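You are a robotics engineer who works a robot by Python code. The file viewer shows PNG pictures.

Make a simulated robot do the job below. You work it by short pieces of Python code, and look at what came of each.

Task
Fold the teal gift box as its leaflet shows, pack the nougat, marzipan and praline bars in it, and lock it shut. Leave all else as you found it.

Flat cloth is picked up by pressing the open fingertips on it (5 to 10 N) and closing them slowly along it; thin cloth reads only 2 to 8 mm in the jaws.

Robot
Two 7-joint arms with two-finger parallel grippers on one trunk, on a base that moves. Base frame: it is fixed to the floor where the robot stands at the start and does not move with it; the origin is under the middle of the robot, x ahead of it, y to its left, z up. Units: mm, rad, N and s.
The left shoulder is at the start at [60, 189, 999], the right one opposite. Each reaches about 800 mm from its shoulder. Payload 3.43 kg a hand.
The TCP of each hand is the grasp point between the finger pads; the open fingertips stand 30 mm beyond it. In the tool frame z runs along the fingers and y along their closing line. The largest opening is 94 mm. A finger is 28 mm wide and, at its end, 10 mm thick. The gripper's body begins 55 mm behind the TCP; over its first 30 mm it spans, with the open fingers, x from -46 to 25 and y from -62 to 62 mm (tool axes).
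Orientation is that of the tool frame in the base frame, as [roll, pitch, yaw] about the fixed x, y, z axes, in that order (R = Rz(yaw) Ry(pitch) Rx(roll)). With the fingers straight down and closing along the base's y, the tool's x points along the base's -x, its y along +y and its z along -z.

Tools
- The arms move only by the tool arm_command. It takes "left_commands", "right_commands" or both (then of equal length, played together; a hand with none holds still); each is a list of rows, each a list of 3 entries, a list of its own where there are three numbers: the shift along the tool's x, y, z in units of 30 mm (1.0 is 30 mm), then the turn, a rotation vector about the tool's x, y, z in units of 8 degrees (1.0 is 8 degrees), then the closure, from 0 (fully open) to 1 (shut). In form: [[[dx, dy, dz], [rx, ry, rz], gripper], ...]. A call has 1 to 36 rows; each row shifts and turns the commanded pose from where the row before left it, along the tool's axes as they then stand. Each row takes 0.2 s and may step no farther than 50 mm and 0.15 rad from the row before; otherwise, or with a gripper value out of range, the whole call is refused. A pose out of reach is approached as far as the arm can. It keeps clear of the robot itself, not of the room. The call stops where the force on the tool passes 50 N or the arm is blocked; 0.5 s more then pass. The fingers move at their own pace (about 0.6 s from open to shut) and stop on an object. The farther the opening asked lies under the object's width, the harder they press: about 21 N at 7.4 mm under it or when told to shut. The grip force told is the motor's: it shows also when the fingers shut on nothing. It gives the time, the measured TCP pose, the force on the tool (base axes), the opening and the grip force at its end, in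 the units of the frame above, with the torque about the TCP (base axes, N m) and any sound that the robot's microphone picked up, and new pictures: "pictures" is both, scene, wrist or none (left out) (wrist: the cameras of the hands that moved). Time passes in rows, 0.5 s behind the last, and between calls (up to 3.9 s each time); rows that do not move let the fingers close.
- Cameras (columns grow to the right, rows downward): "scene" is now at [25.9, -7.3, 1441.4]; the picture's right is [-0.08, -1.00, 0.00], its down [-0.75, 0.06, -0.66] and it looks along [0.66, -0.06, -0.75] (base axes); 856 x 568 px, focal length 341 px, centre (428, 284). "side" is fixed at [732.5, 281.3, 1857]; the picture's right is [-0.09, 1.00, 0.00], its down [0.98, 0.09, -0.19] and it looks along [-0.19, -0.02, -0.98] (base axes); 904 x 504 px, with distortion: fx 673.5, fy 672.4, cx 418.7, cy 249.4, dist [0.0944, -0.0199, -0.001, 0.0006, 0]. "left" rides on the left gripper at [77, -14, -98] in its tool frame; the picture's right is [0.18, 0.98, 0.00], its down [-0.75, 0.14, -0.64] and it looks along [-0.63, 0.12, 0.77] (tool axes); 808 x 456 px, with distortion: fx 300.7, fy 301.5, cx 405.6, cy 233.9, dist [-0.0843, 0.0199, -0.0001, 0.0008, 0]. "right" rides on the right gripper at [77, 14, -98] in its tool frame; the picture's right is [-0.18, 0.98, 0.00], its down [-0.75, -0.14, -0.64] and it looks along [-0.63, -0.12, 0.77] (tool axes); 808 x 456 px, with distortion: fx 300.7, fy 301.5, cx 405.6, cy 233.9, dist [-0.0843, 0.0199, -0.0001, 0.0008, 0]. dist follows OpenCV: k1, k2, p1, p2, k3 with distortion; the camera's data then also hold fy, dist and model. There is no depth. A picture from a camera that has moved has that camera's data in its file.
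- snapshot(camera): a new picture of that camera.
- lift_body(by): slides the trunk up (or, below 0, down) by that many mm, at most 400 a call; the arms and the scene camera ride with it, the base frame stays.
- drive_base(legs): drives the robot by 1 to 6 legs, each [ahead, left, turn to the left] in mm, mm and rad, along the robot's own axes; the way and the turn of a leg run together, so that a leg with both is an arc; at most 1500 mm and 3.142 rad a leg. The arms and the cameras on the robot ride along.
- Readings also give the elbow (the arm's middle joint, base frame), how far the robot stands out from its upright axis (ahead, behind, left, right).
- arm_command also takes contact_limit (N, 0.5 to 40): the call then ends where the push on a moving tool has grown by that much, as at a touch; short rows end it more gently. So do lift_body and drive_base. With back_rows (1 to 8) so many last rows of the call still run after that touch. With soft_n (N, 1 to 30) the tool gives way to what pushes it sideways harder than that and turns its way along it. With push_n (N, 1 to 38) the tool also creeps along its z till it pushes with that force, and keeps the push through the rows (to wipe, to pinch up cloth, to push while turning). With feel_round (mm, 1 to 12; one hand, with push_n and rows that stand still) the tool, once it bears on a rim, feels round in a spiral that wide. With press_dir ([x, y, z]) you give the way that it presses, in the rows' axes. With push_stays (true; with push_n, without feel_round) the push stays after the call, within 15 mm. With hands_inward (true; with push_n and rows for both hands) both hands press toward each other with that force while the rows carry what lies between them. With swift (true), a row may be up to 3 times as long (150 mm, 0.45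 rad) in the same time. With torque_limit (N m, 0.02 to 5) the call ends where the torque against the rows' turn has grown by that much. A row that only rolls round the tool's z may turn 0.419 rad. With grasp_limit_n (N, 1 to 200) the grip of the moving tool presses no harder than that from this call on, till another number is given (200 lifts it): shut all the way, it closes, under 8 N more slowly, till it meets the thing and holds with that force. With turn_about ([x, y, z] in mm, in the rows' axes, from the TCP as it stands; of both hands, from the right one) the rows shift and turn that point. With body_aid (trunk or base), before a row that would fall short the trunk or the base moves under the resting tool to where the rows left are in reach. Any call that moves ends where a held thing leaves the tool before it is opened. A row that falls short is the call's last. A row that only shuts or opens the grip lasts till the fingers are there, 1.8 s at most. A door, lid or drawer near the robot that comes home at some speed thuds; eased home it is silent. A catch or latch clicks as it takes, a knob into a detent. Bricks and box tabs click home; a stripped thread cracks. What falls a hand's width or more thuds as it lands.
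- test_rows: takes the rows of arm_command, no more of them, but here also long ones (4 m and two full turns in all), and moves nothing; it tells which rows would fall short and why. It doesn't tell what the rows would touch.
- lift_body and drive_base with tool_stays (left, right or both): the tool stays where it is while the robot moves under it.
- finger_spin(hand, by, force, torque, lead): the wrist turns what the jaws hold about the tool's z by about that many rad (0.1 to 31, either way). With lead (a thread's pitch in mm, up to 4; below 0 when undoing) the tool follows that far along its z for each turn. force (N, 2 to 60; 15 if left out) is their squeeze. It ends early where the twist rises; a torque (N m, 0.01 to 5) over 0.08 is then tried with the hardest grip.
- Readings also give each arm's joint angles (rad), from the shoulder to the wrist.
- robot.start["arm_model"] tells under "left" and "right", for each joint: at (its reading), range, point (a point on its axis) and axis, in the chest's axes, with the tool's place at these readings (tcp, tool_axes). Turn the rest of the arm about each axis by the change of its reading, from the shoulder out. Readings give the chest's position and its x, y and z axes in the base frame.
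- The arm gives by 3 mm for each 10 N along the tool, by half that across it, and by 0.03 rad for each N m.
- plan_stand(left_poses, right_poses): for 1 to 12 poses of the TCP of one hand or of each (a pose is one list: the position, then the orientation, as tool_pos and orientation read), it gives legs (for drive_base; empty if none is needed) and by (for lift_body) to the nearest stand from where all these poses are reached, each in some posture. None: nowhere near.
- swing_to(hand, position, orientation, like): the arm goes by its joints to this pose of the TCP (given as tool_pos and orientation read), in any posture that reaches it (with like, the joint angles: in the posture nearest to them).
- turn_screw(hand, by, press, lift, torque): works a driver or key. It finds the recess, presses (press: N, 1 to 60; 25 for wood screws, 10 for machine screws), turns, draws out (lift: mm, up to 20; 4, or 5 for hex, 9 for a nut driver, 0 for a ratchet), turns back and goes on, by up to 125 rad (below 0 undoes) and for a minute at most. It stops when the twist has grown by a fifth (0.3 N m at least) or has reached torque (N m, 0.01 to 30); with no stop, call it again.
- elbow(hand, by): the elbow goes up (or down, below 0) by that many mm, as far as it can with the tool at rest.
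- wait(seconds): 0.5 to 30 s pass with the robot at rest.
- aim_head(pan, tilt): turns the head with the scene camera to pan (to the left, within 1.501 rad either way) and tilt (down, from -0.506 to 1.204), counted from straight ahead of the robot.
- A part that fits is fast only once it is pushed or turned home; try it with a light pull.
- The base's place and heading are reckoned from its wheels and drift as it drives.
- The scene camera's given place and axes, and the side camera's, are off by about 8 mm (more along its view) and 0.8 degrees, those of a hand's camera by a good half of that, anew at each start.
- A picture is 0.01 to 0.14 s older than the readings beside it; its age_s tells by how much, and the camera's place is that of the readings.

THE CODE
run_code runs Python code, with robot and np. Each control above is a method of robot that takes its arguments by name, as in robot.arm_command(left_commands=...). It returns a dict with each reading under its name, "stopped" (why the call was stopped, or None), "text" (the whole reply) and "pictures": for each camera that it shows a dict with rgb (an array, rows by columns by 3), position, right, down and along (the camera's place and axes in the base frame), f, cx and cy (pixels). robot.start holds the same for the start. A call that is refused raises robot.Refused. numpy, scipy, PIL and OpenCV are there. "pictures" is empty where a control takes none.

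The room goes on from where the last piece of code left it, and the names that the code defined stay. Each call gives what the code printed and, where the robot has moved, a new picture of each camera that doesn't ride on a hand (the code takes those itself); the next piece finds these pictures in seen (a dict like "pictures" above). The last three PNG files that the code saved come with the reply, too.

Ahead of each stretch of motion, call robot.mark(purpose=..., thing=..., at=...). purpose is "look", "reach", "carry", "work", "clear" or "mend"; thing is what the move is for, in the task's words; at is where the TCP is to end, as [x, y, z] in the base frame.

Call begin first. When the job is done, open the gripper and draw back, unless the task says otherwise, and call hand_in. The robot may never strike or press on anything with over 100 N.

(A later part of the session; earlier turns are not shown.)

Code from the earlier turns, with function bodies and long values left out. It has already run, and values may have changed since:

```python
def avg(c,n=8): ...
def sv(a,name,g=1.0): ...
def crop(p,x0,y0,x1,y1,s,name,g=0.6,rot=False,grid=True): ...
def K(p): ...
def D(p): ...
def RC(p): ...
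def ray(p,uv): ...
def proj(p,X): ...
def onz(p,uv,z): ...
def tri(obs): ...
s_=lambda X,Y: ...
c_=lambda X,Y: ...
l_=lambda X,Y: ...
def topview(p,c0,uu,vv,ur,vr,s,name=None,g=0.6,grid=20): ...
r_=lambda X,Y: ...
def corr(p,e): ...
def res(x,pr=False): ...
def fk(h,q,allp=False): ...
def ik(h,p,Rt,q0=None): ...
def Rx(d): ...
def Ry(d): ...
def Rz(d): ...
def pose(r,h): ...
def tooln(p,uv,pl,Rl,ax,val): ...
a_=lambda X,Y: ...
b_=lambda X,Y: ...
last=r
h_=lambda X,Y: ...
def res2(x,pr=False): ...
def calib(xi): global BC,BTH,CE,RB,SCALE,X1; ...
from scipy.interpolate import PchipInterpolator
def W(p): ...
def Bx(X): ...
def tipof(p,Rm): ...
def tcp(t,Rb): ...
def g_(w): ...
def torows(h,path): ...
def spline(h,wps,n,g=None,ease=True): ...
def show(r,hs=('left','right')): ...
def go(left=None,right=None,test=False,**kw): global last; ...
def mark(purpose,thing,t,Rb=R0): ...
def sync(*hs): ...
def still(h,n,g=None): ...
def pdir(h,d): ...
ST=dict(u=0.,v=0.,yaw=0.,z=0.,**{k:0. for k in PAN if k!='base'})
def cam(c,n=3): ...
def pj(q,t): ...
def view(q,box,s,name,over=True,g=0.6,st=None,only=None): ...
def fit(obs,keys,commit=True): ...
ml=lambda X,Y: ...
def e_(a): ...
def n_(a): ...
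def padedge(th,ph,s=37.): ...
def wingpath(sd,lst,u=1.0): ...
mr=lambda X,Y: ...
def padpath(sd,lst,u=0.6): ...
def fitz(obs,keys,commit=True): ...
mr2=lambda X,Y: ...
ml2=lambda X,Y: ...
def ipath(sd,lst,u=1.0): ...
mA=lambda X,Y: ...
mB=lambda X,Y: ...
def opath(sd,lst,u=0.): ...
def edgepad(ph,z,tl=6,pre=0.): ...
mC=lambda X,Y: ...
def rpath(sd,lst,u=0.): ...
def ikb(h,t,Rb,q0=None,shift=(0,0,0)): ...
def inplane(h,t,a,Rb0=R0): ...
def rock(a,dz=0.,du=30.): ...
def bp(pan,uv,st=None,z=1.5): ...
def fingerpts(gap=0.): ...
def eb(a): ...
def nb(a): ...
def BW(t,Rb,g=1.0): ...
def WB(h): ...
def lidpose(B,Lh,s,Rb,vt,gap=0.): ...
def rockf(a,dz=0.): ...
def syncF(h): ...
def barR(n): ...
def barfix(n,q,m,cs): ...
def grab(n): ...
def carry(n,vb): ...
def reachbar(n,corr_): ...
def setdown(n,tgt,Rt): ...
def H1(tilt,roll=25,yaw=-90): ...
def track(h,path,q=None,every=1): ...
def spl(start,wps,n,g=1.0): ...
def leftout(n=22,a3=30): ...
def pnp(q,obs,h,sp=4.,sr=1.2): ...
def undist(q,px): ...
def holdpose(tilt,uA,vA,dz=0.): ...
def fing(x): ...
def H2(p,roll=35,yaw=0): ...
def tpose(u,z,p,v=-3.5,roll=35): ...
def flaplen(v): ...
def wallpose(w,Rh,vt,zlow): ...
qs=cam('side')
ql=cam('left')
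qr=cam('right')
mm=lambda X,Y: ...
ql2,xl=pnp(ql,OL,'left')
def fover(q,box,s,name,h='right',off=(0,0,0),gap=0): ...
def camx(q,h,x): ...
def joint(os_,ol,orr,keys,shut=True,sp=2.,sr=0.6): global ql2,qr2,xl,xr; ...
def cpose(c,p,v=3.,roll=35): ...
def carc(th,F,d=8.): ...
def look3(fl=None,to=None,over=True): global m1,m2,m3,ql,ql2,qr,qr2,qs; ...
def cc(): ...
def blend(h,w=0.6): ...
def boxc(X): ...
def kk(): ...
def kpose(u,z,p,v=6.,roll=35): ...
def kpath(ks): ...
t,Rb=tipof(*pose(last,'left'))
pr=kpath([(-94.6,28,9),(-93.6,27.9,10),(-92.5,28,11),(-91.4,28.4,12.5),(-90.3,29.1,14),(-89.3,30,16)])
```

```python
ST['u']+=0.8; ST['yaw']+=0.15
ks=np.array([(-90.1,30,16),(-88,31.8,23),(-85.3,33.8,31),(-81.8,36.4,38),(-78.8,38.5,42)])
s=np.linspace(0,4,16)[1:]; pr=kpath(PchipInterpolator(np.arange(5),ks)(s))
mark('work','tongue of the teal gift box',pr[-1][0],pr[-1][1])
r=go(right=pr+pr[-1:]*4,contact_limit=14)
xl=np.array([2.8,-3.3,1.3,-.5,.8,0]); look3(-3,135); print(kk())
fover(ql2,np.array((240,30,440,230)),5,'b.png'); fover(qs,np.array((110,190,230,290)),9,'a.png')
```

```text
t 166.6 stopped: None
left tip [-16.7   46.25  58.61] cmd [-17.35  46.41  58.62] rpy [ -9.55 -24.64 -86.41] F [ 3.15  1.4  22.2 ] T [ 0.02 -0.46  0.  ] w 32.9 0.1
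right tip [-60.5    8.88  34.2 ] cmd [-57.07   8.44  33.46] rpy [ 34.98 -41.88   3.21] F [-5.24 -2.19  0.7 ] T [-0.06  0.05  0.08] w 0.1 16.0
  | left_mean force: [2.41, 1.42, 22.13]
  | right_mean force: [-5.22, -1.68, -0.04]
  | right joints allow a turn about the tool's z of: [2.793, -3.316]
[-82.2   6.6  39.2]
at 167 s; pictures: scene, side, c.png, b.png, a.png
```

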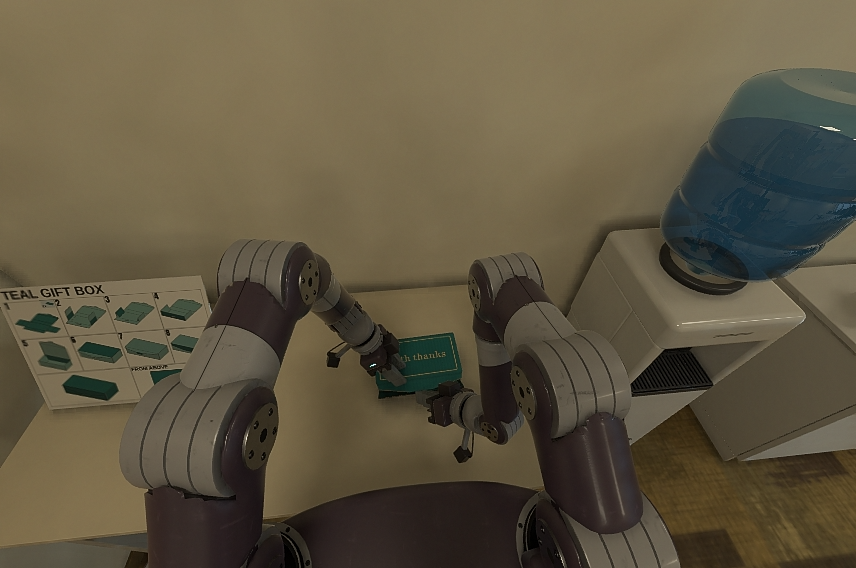

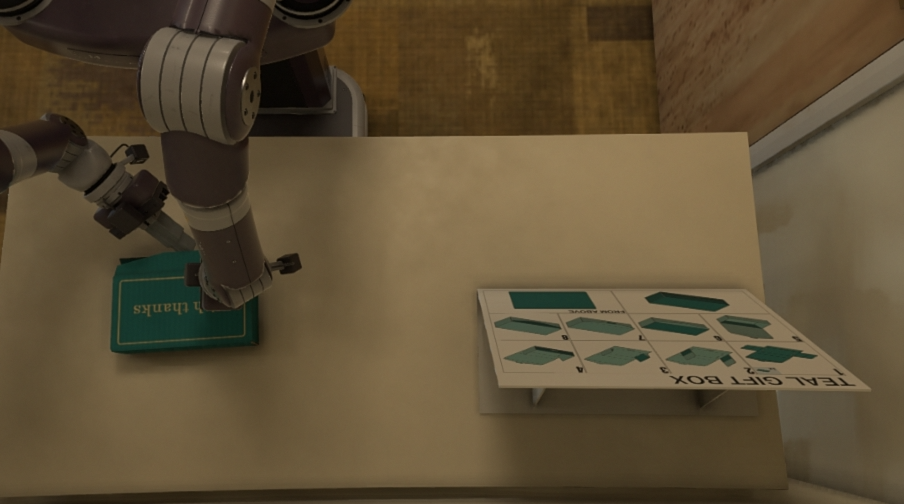

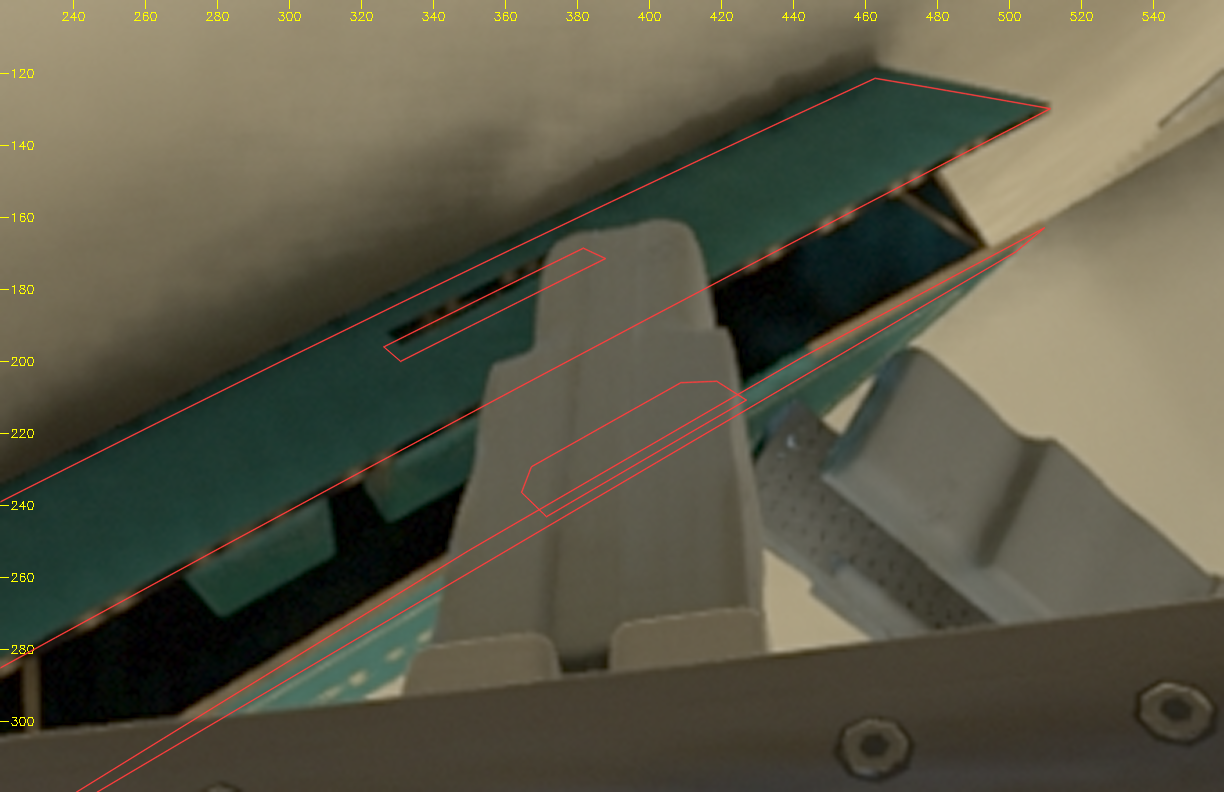

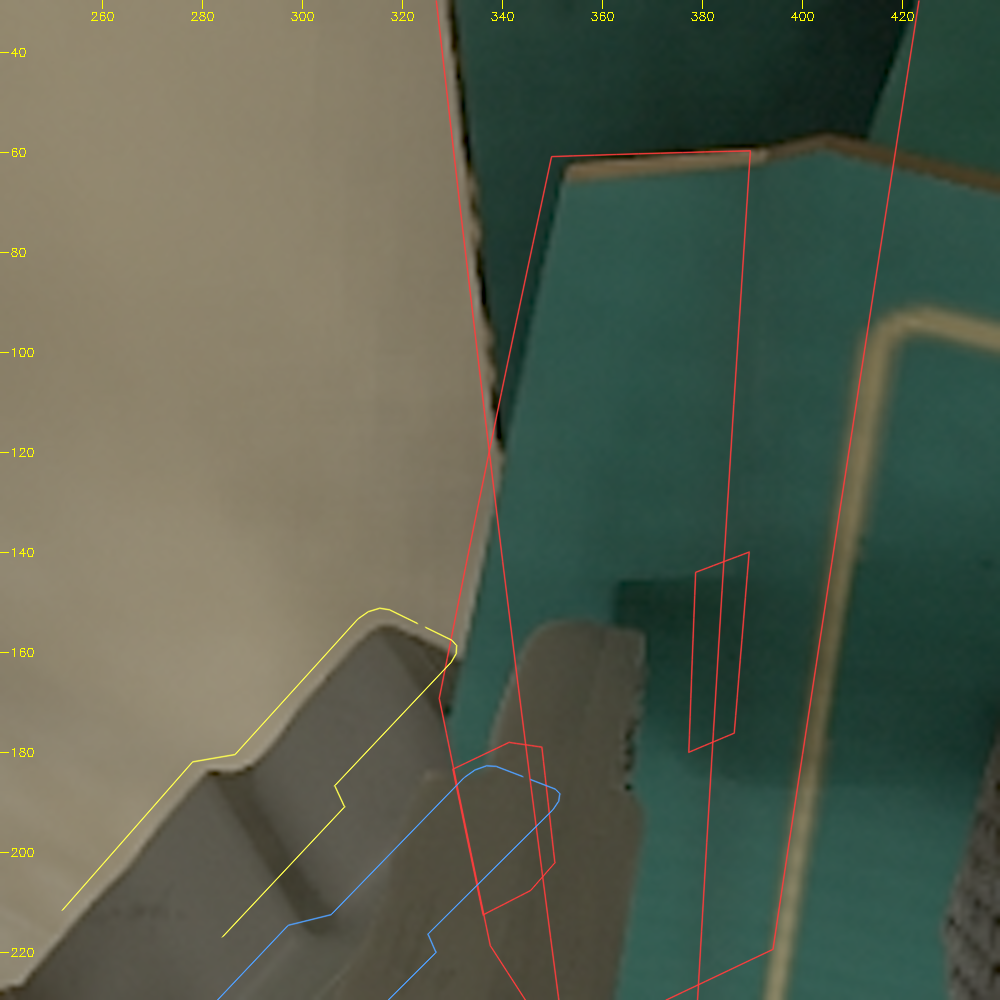

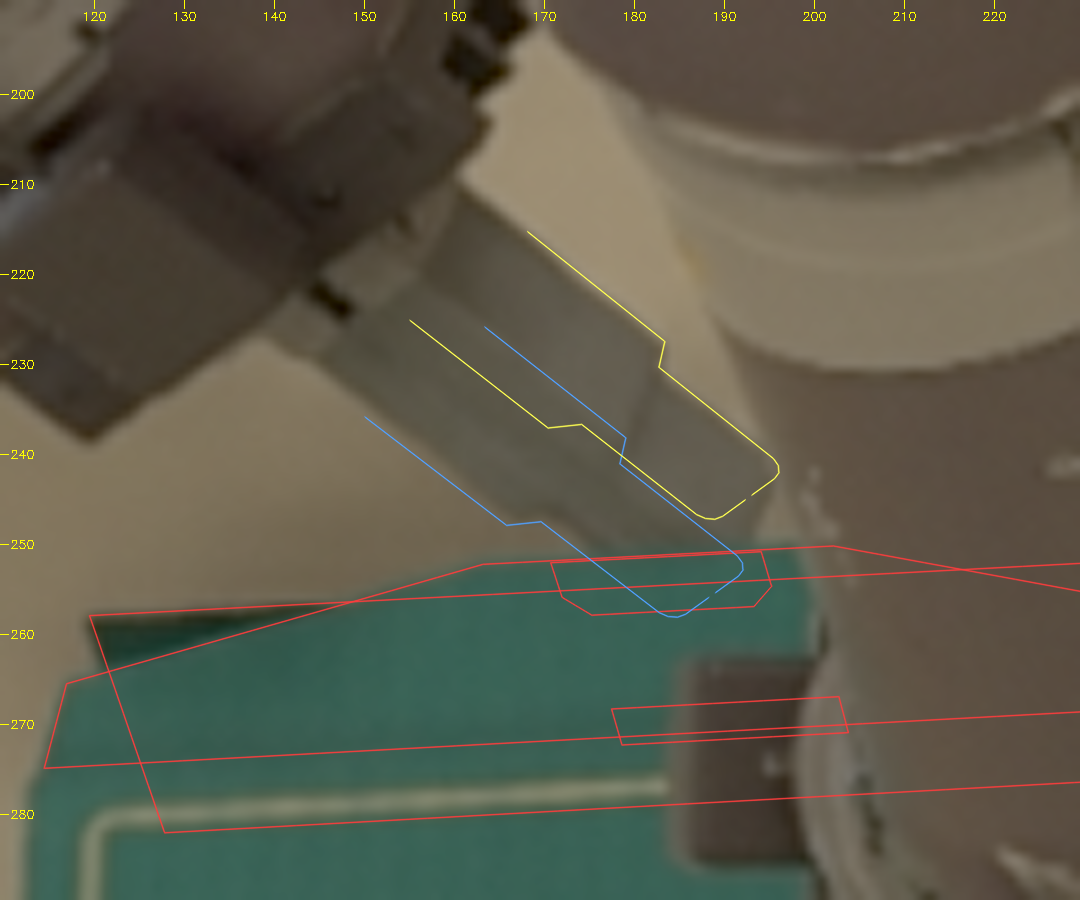

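```python
pr=kpath([(-78.6,39.4,42.5),(-78.3,40.4,43),(-78.0,41.3,43.5)])
mark('work','tongue of the teal gift box',pr[-1][0],pr[-1][1])
r=go(right=pr+pr[-1:]*4)
look3(-7,138); print(kk())
fover(ql2,np.array((240,30,440,230)),5,'b.png'); fover(qs,np.array((110,190,230,290)),9,'a.png')
```

```text
t 168.0 stopped: None
left tip [-16.27  47.49  58.12] cmd [-17.35  46.41  58.62] rpy [ -9.55 -24.69 -86.41] F [ 2.    1.91 22.6 ] T [-0.01 -0.46 -0.02] w 32.6 0.0
right tip [-58.54   8.55  36.54] cmd [-56.13   8.48  35.95] rpy [ 34.93 -43.43   3.26] F [-3.27 -0.58 -0.3 ] T [ 0.02 -0.    0.02] w 0.1 16.8
  | left_mean force: [2.17, 0.7, 22.89]
  | right_mean force: [-2.95, -0.55, -1.09]
  | right joints allow a turn about the tool's z of: [2.793, -3.316]
[-80.4   6.2  41.9]
at 168 s; pictures: scene, side, c.png, b.png, a.png
```

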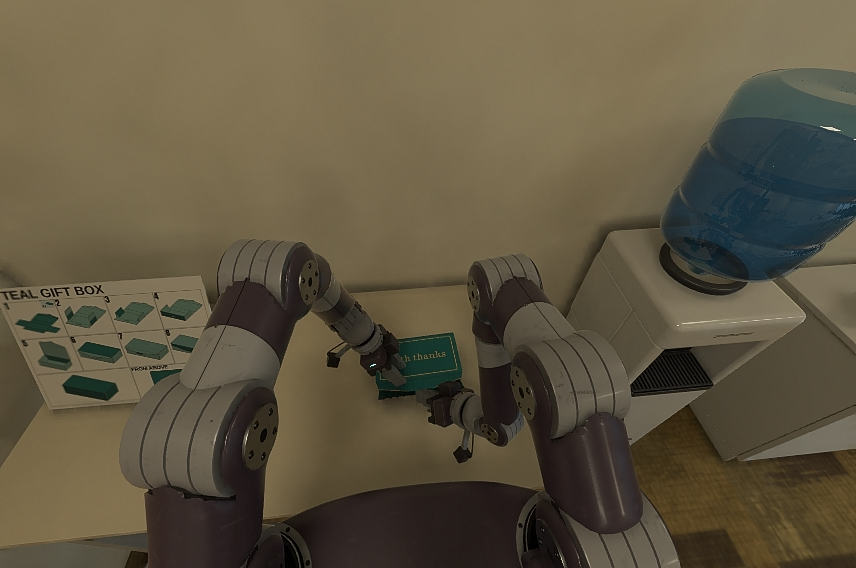

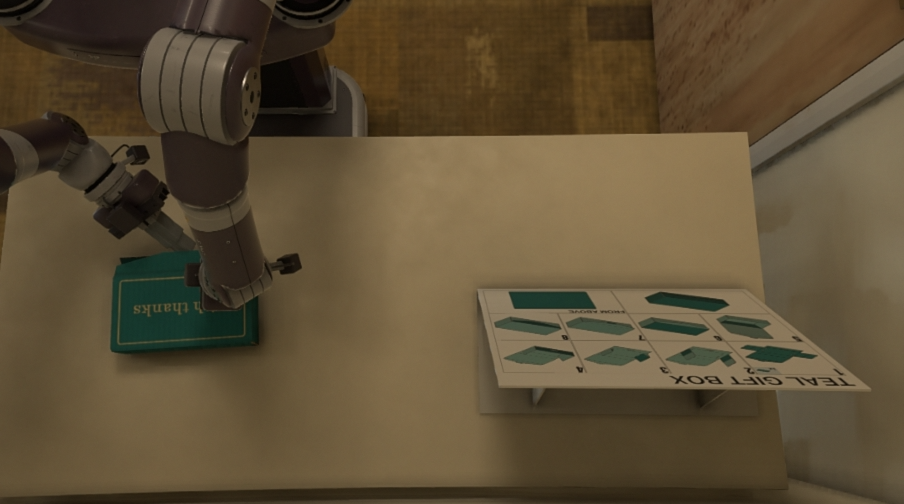

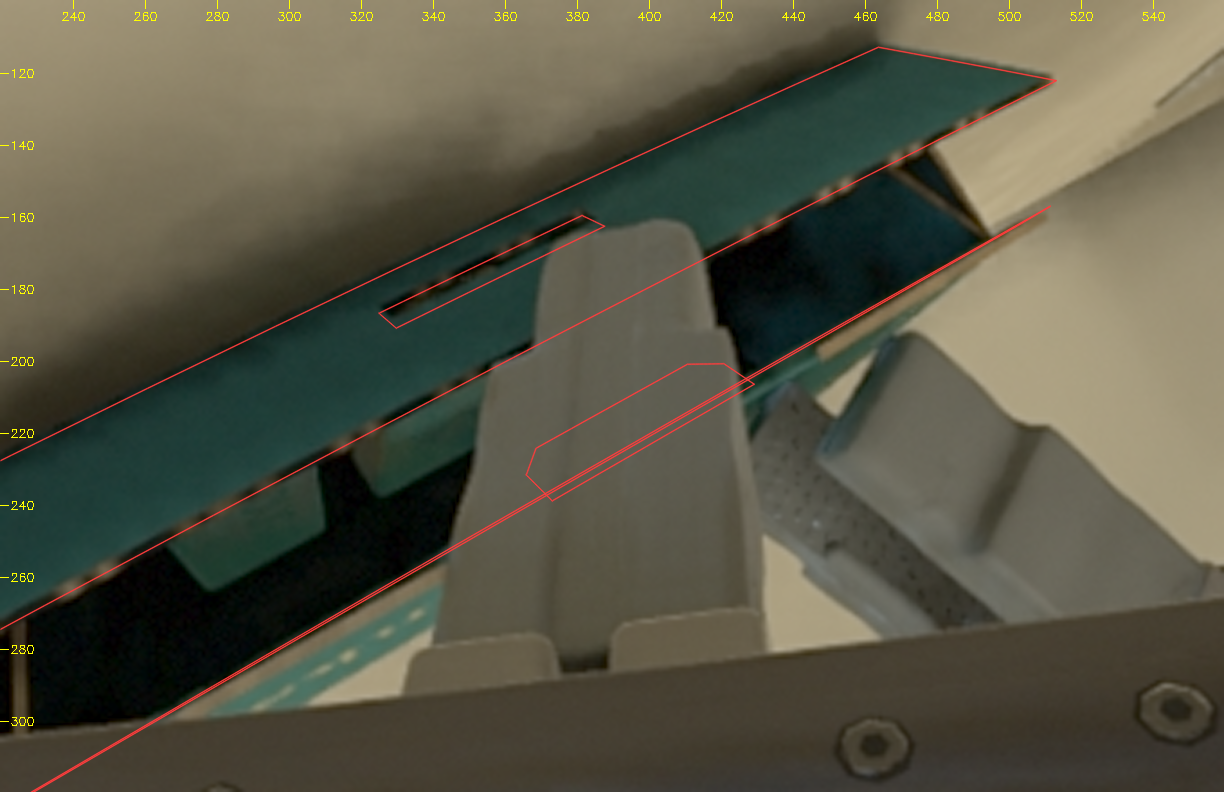

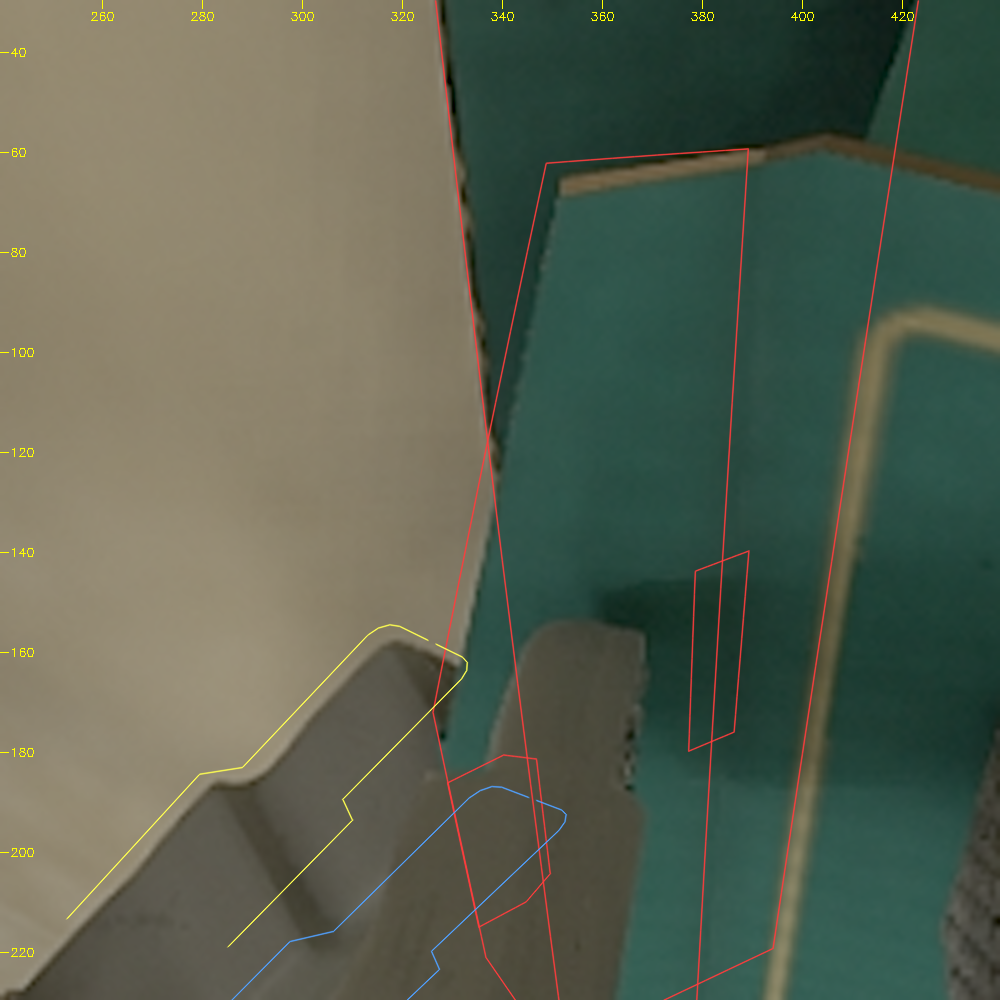

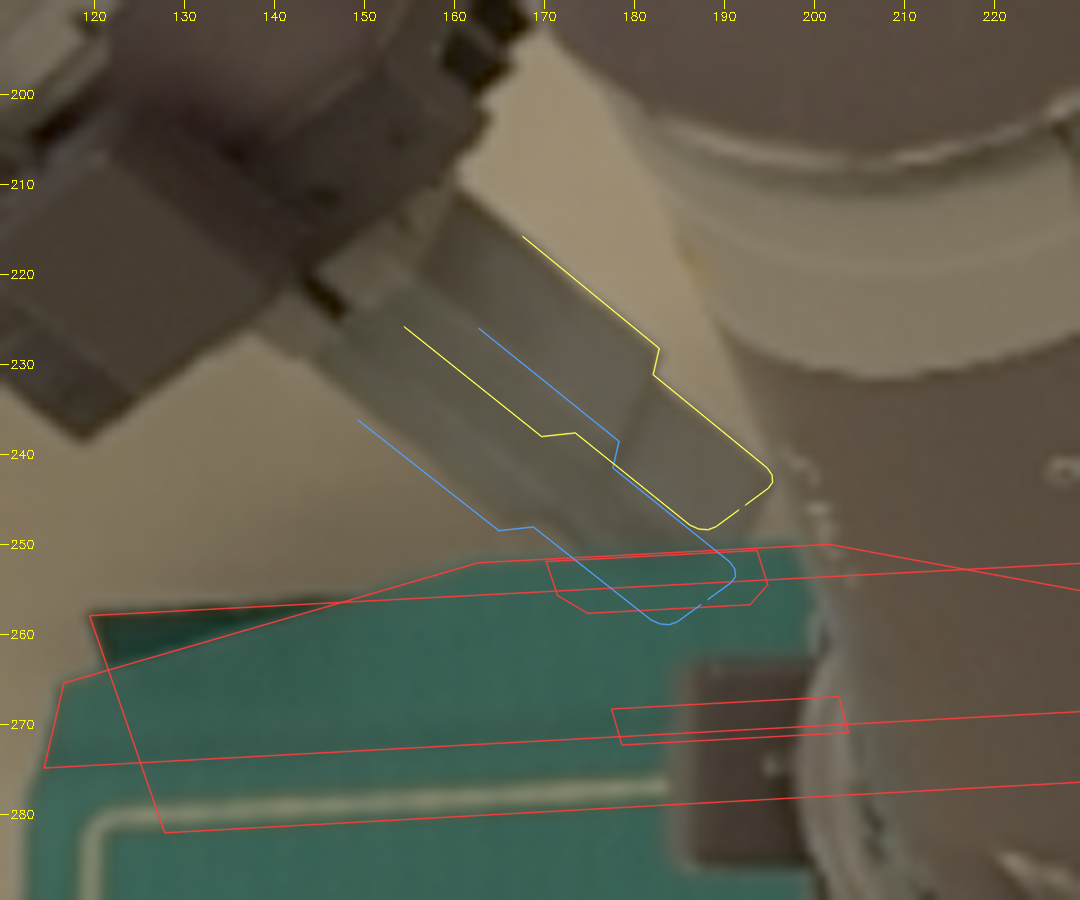

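```python
blend('right',0.6)
wp=[kpose(-92,39,42,4),kpose(-102,38,37,-12,38),(np.array([-120,-52,30]),H2(26,43,-9))]
pr=spline('right',[BW(*w)[:2] for w in wp],9)
mark('reach','front wall of the teal gift box',pr[-1][0],pr[-1][1])
r=go(right=pr)
look3(3,85,over=False)
m3=view(qr,(380,100,600,260),6,'c.png',over=False)
```

```text
t 170.3 stopped: None
left tip [-16.43  47.53  58.12] cmd [-17.35  46.41  58.62] rpy [ -9.66 -24.64 -86.41] F [ 1.41  1.07 23.  ] T [ 0.03 -0.45 -0.02] w 32.5 0.1
right tip [-82.94 -50.19  30.01] cmd [-83.4  -50.98  30.  ] rpy [ 43.06 -26.07  -5.97] F [0.62 0.14 0.1 ] T [-0.   -0.01  0.  ] w 0.1 16.1
  | right joints allow a turn about the tool's z of: [2.618, -3.84]
at 170 s; pictures: scene, side, a.png, b.png, c.png
```

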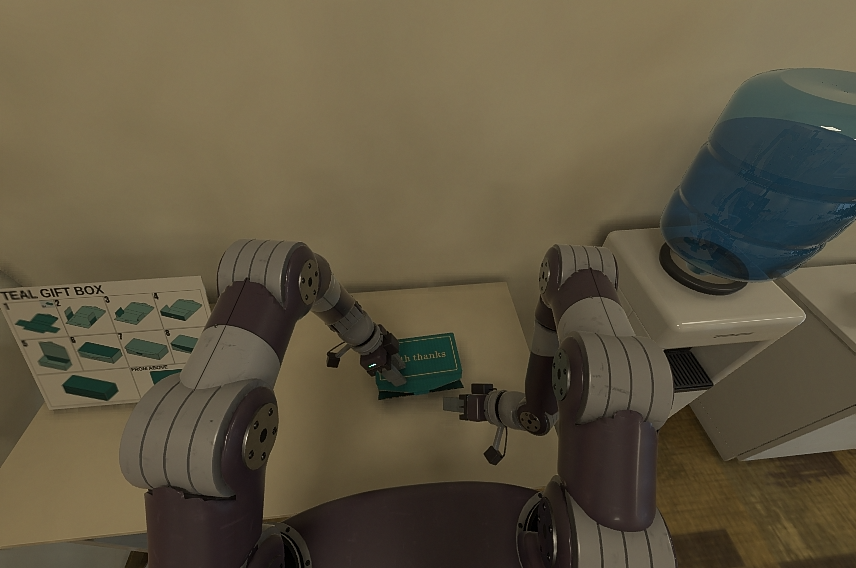

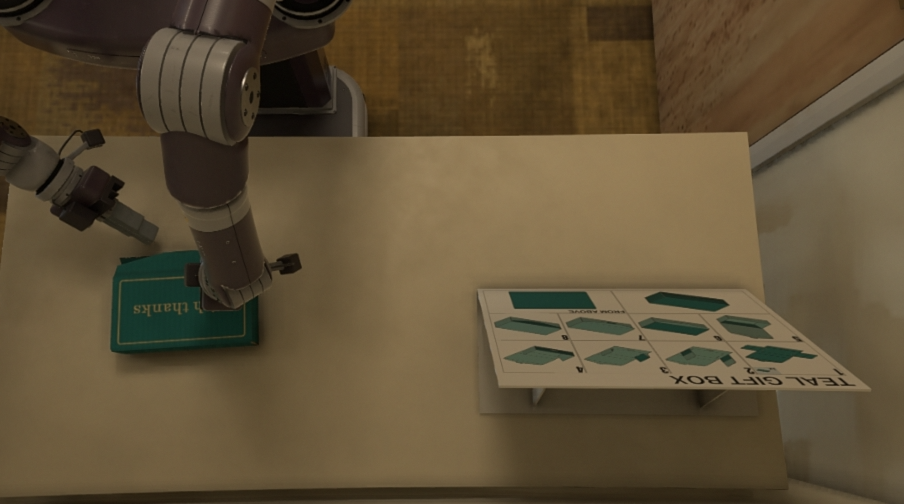

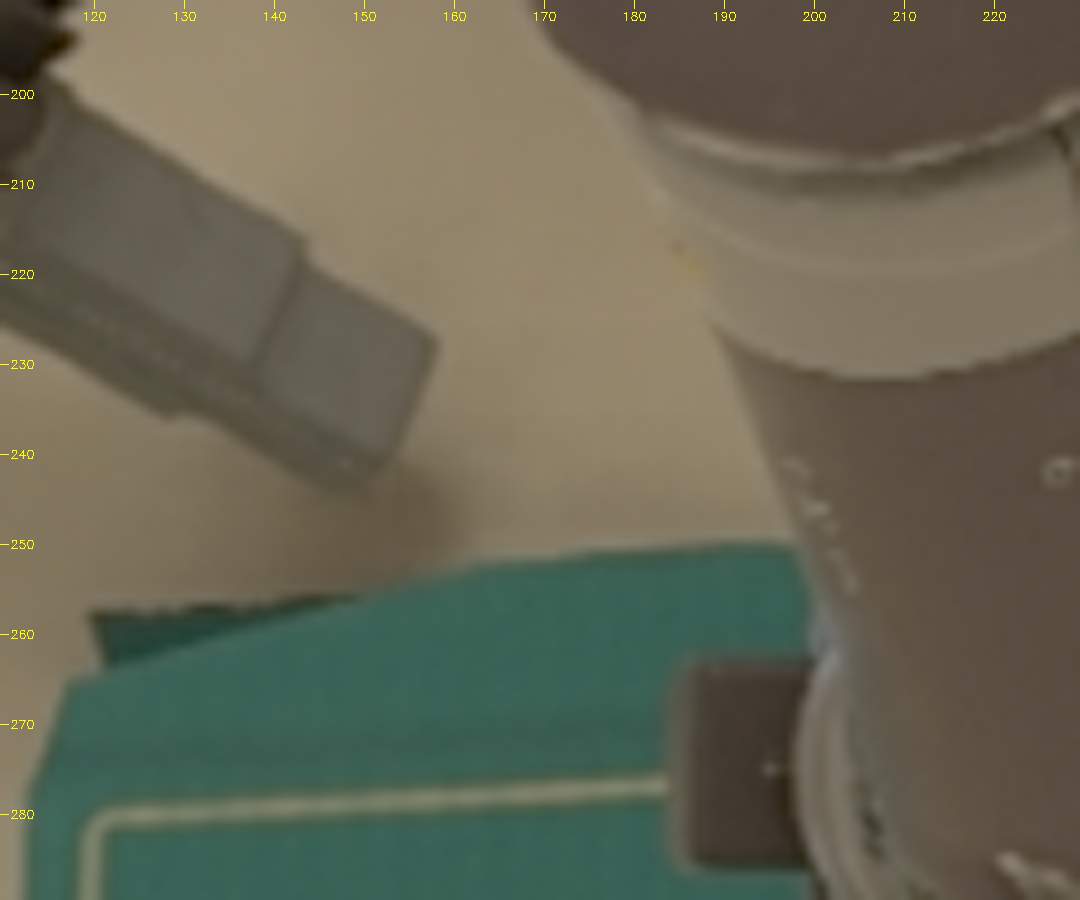

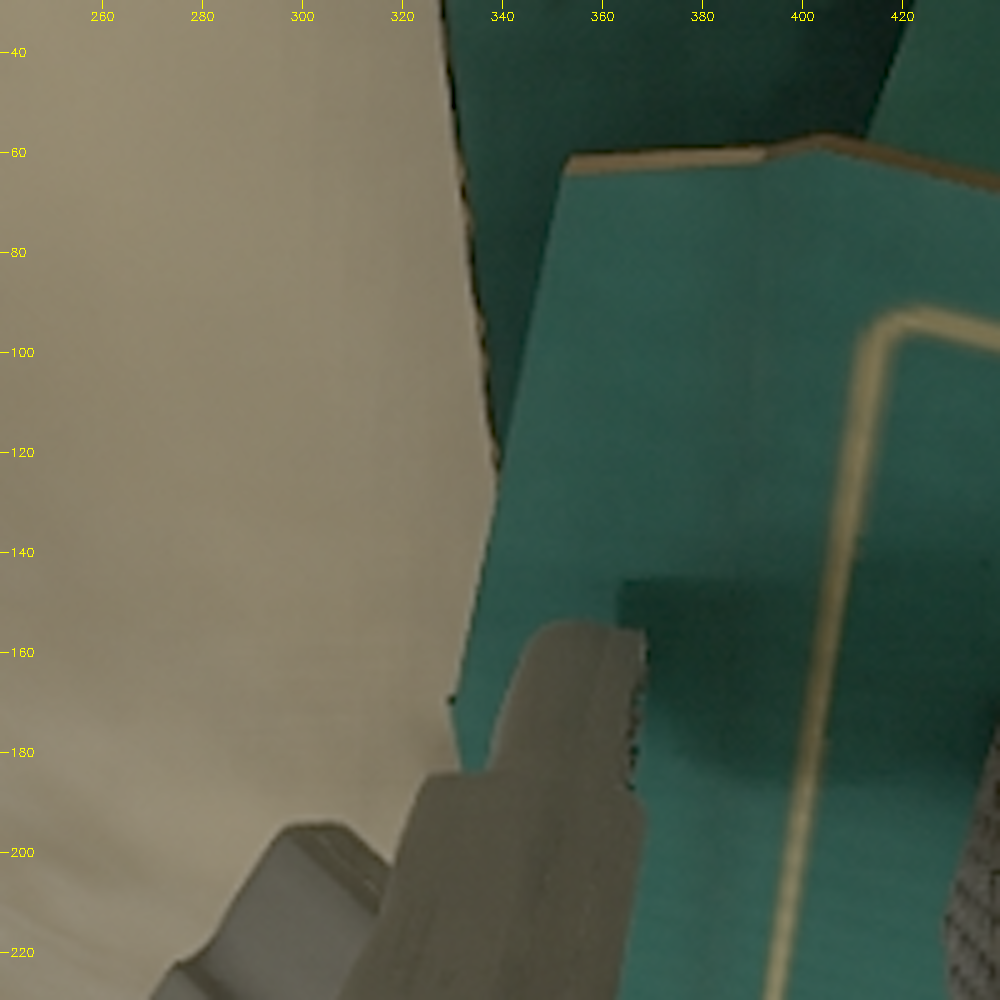

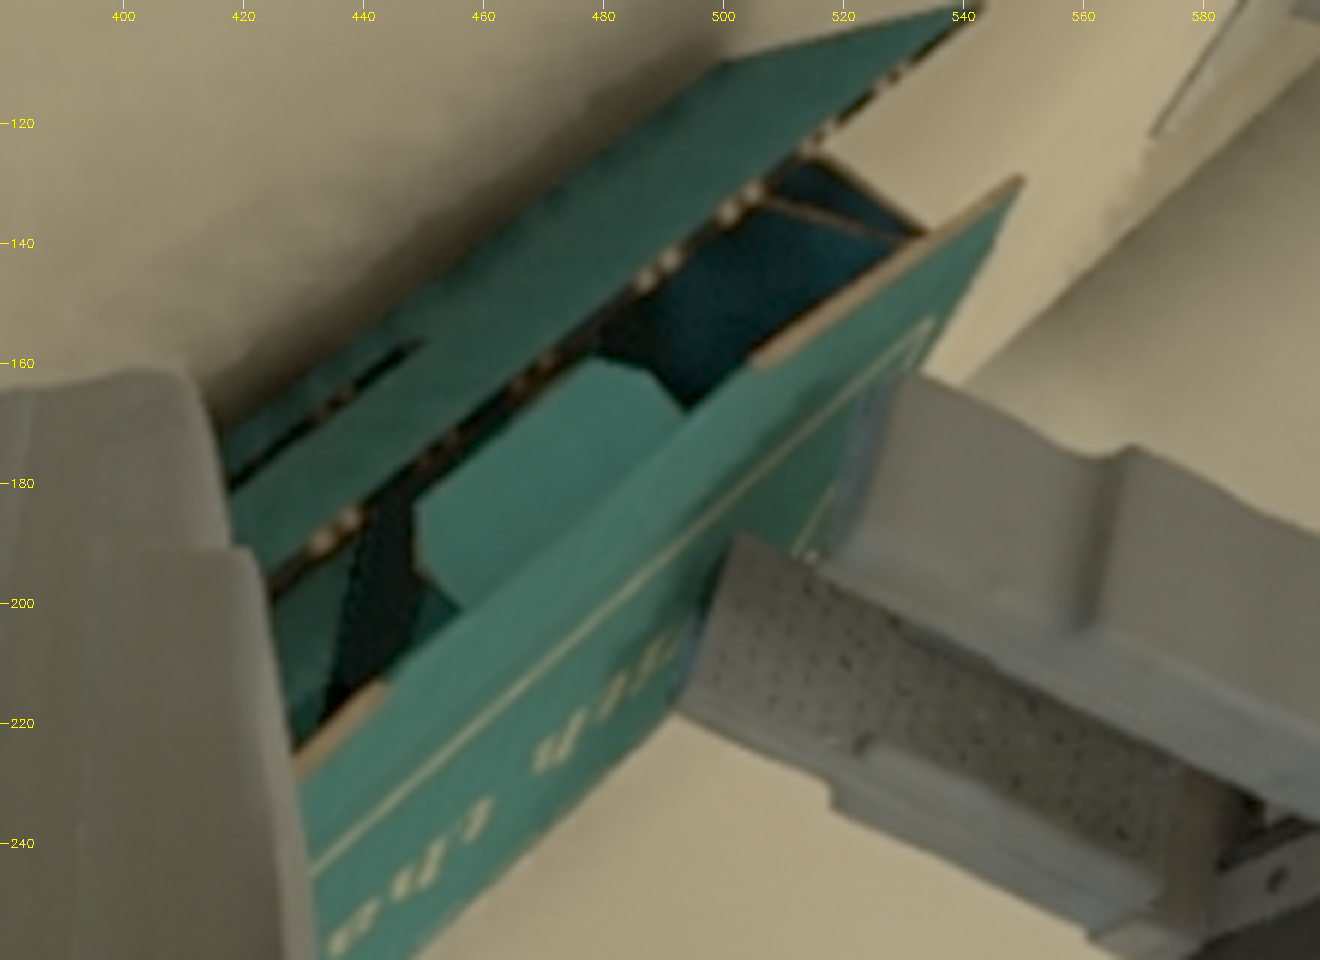

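```python
qr=cam('right',8)
m3=view(qr,(435,150,515,220),14,'c.png',over=False)
m1=view(qs,(80,220,280,370),6,'a.png',over=True)
m2=view(ql,(300,0,720,220),3.1,'b.png',over=False)
```

```text
at 170 s; pictures: c.png, a.png, b.png
```

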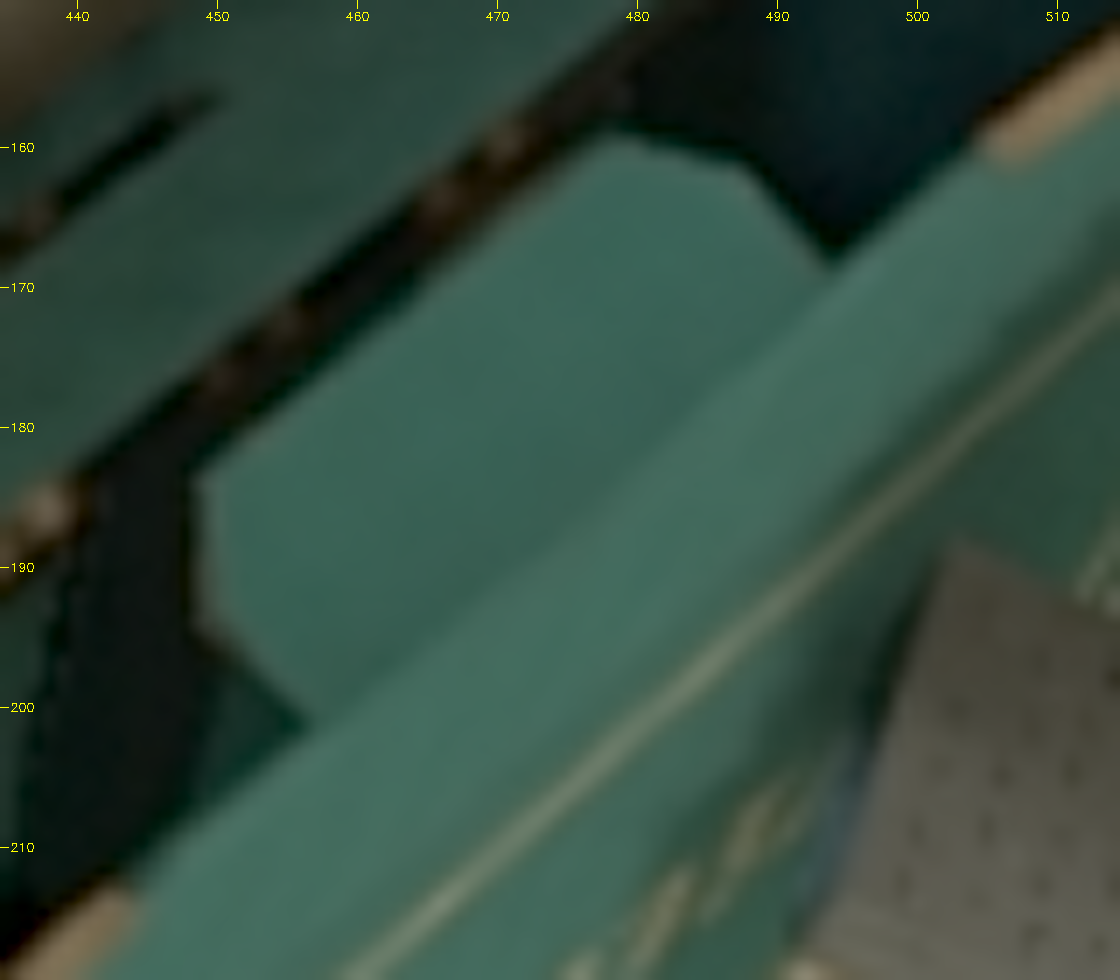

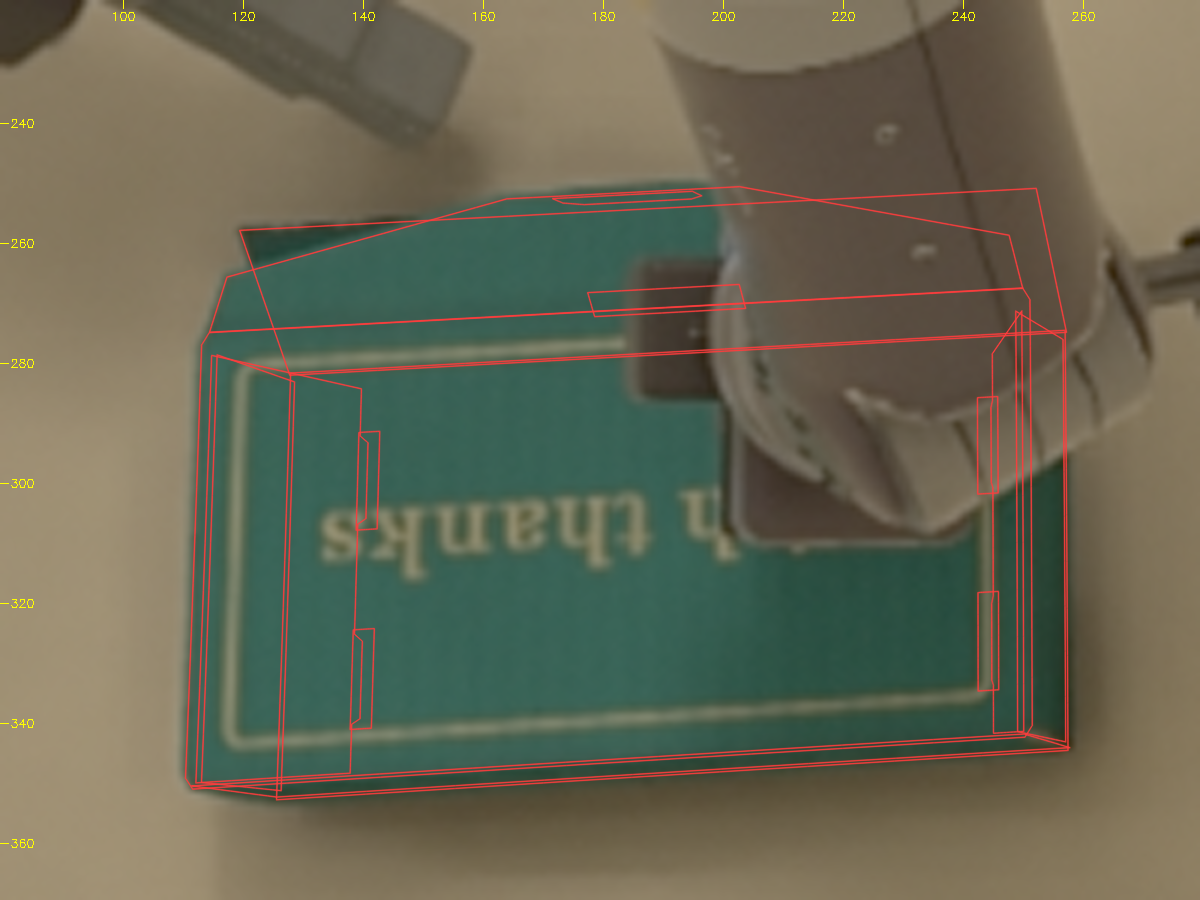

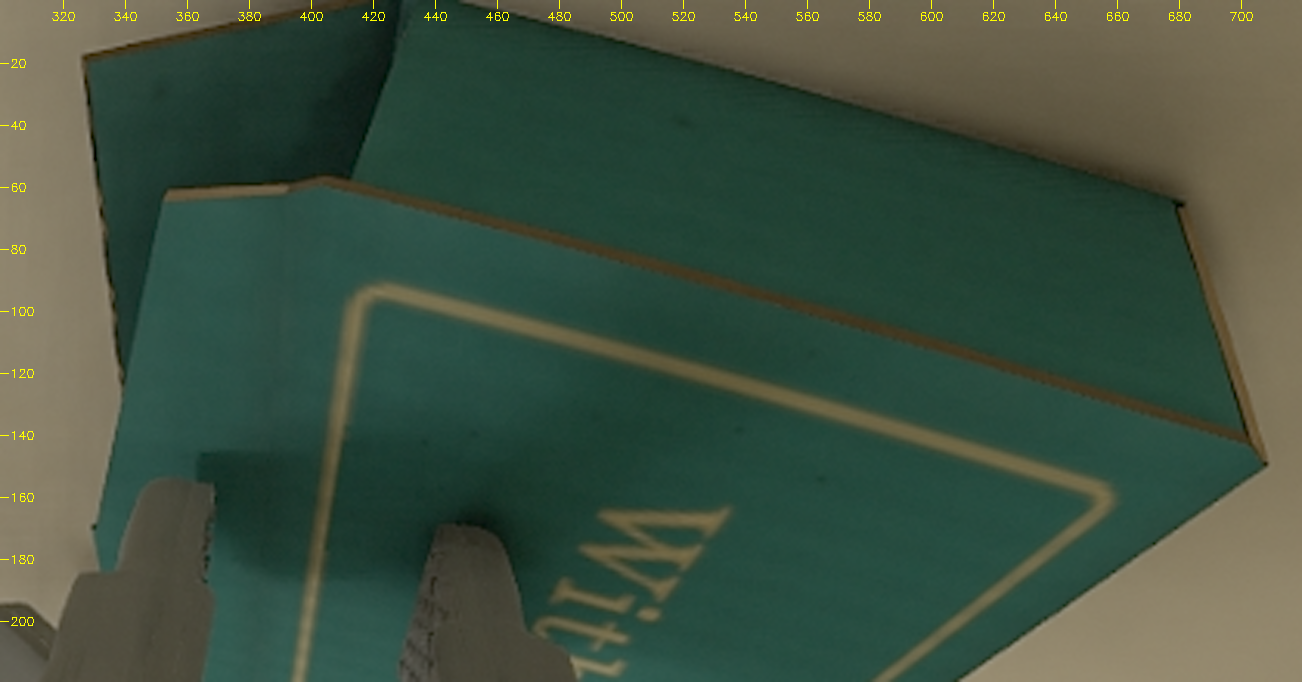

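```python
mr=lambda X,Y:((X+.5)/6-.5+380,(Y+.5)/6-.5+100)
ST.update(flap=0,tongue=85)
OT=[('tongue',(260.1,13.5),0,m3(606,132)),('tongue',(256,17.4),0,m3(750,168)),('tongue',(249.4,17.4),0,m3(838,268)),('tongue',(260.1,-13.5),0,m3(200,480)),('tongue',(256,-17.4),0,m3(218,628)),('tongue',(249.4,-17.4),0,m3(322,725)),('flap',(248.6,29),0.75,m3(990,155)),('flap',(248.6,-29),0.75,m3(126,895))]
joint([('front',(-101.5,-100.5),0.75,m1(240,229)),('flap',(232,-97),0,m1(225,275)),('flap',(248.6,-29),0,m1(500,196)),('lid',(104.2,-100.5),0,m1(189,788)),('base',(56.2,100.5),0,m1(1070,752)),('base',(56.2,-100.5),0,m1(277,801))],
[('base',(56.2,101),0.75,m2(1186,202)),('back',(104.2,100.5),0,m2(1270,464)),('lid',(214.8,102.3),0,m2(323,185)),('flap',(232,97),0,m2(163,201)),('flap',(248.6,29),0,m2(92,530)),('flap',(217.9,100.5),0,m2(286,194)),('front',(-101.5,100.5),0,m2(80,56))],
OT+[('front',(-101.5,100.5),0.75,mr(985,5)),('front',(-55.5,100.5),0,mr(722,61)),('flap',(232,97),0.75,mr(1022,177))],
['u','v','yaw','back','front','flap','tongue'])
for T in (70,75,80,85,90,95,100):
    st=dict(ST,tongue=T); e=np.array([pj(qr2,bp(pan,uv,st,z))[0]-px for pan,uv,z,px in OT]); e-=e.mean(0); print(T,np.sqrt((e**2).mean()).round(2),end='; ')
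view(qr2,(435,150,515,220),14,'c.png',over=True,only=['flap','tongue','front'])
```

```text
{'u': (33.5, 0.3), 'v': (7.1, 0.2), 'yaw': (2.9, 0.1), 'back': (90.5, 0.4), 'front': (45.1, 0.8), 'flap': (-0.9, 1.1), 'tongue': (74.8, 4.4)} xl [ 2.2 -3.6  1.6 -0.6  0.  -0. ] xr [ 1.4  2.8  0.   0.2  0.2 -0.3] res [-0.2 -0.2 -1.1 -0.   0.5 -0.2  0.2  0.2  0.  -0.1  0.1  0.1 -0.2 -0.5  0.   0.2 -1.7  0.9  0.4 -1.3 -0.3  0.7  1.   0.7  0.6 -0.6  0.8  1.4 -1.6  0.3 -1.
  0.8  1.3 -0.  -0.1 -2.1 -0.4 -0.7 -0.6  0.8  1.1 -0.1  0.5  0.  -0.8 -0.4  0.9 -0.1]
{'A': array([-30.2,  52.8,  48.5]), 'B': array([-65.5,  55.5,  53.8])}
70 0.95; 75 0.9; 80 0.93; 85 1.04; 90 1.21; 95 1.42; 100 1.66;
at 170 s; pictures: c.png
```

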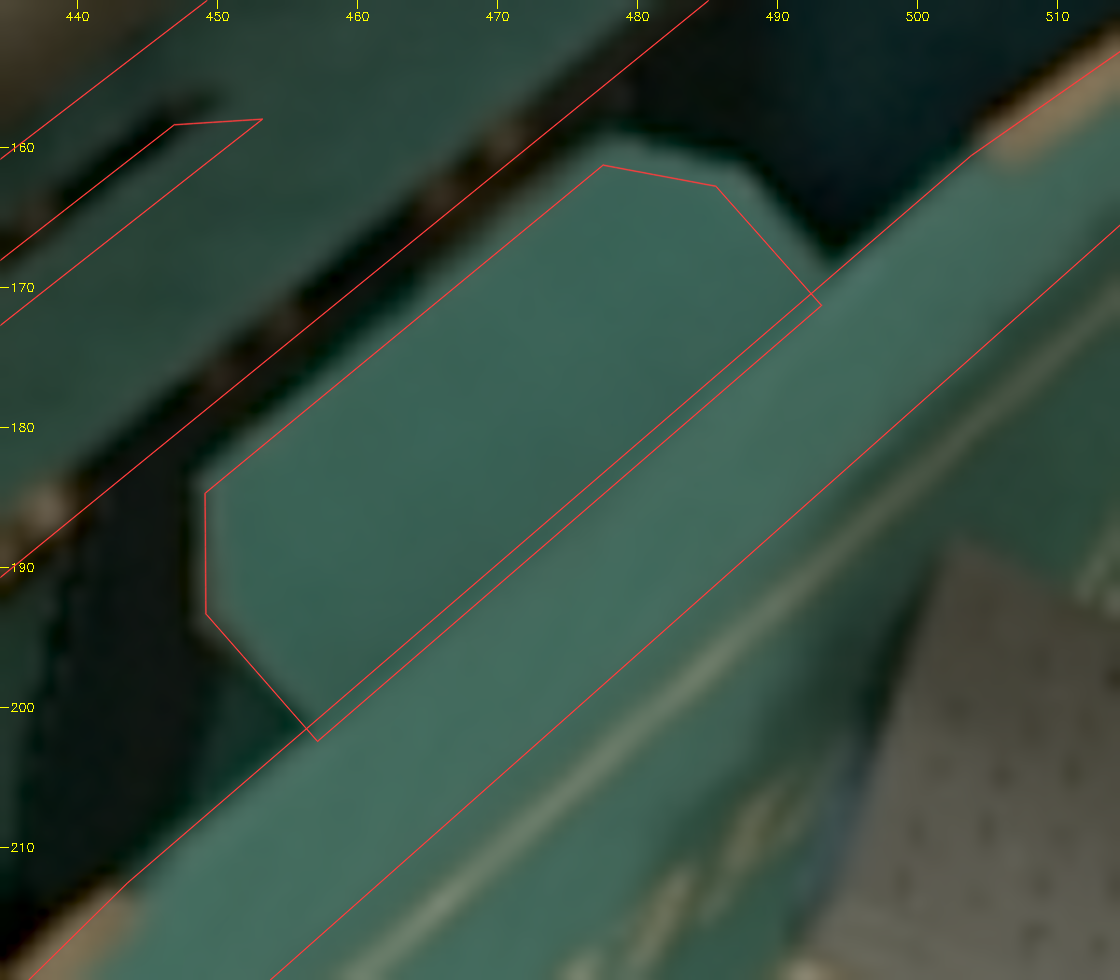

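```python
pr=spline('right',[BW(*kpose(-102,36.5,33,-14,38))[:2],BW(*kpose(-95,37,37,5))[:2]],6)
ks=np.array([(-95,37,37),(-91.3,38.3,39),(-86,41.3,43),(-81.5,45,47),(-77.8,48.5,50)])
s=np.linspace(0,4,13)[1:]; pr+=kpath(PchipInterpolator(np.arange(5),ks)(s))
mark('work','tongue of the teal gift box',pr[-1][0],pr[-1][1])
r=go(right=pr+pr[-1:]*4)
look3(-15,153); K=kk(); print(K,K[[0,2]]@[0.643,0.766])
fover(ql2,np.array((240,30,440,230)),5,'b.png'); fover(qs,np.array((110,190,230,290)),9,'a.png')
```

```text
t 174.7 stopped: None
left tip [-16.53  47.51  58.13] cmd [-17.35  46.41  58.62] rpy [ -9.66 -24.69 -86.41] F [ 1.28  0.78 22.3 ] T [ 0.05 -0.46  0.03] w 32.5 0.0
right tip [-56.69   8.48  42.9 ] cmd [-55.54   8.57  41.85] rpy [ 34.41 -50.02   3.32] F [-1.42 -1.17 -1.8 ] T [-0.04  0.04 -0.07] w 0.1 16.6
  | left_mean force: [1.45, 1.19, 23.09]
  | right_mean force: [-1.17, -0.89, -1.4]
  | right joints allow a turn about the tool's z of: [2.793, -3.142]
[-79.    6.   49.5] -12.880000000000003
Traceback (most recent call last):
  File "code107", line 8, in <module>
    fover(ql2,np.array((240,30,440,230)),5,'b.png'); fover(qs,np.array((110,190,230,290)),9,'a.png')
    ~~~~~^^^^^^^^^^^^^^^^^^^^^^^^^^^^^^^^^^^^^^^^^^
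  File "code83", line 10, in fover
    P=np.array([t+Rb@np.array([x,sg*(y+gap/2),z]) for y,z in prof]); uv=(pj(q,P)-box[:2]+.5)*s-.5
                                                                         ~~^^^^^
  File "code18", line 29, in pj
    def pj(q,t): return proj(q,np.array([W(a) for a in np.atleast_2d(t)]))
                        ~~~~^^^^^^^^^^^^^^^^^^^^^^^^^^^^^^^^^^^^^^^^^^^^^^
  File "code4", line 15, in proj
    return cv2.projectPoints(c,np.zeros(3),np.zeros(3),K(p),D(p))[0][:,0]
                                                       ~^^^
TypeError: 'numpy.ndarray' object is not callable
at 175 s; pictures: scene, side, a.png, b.png, c.png
```

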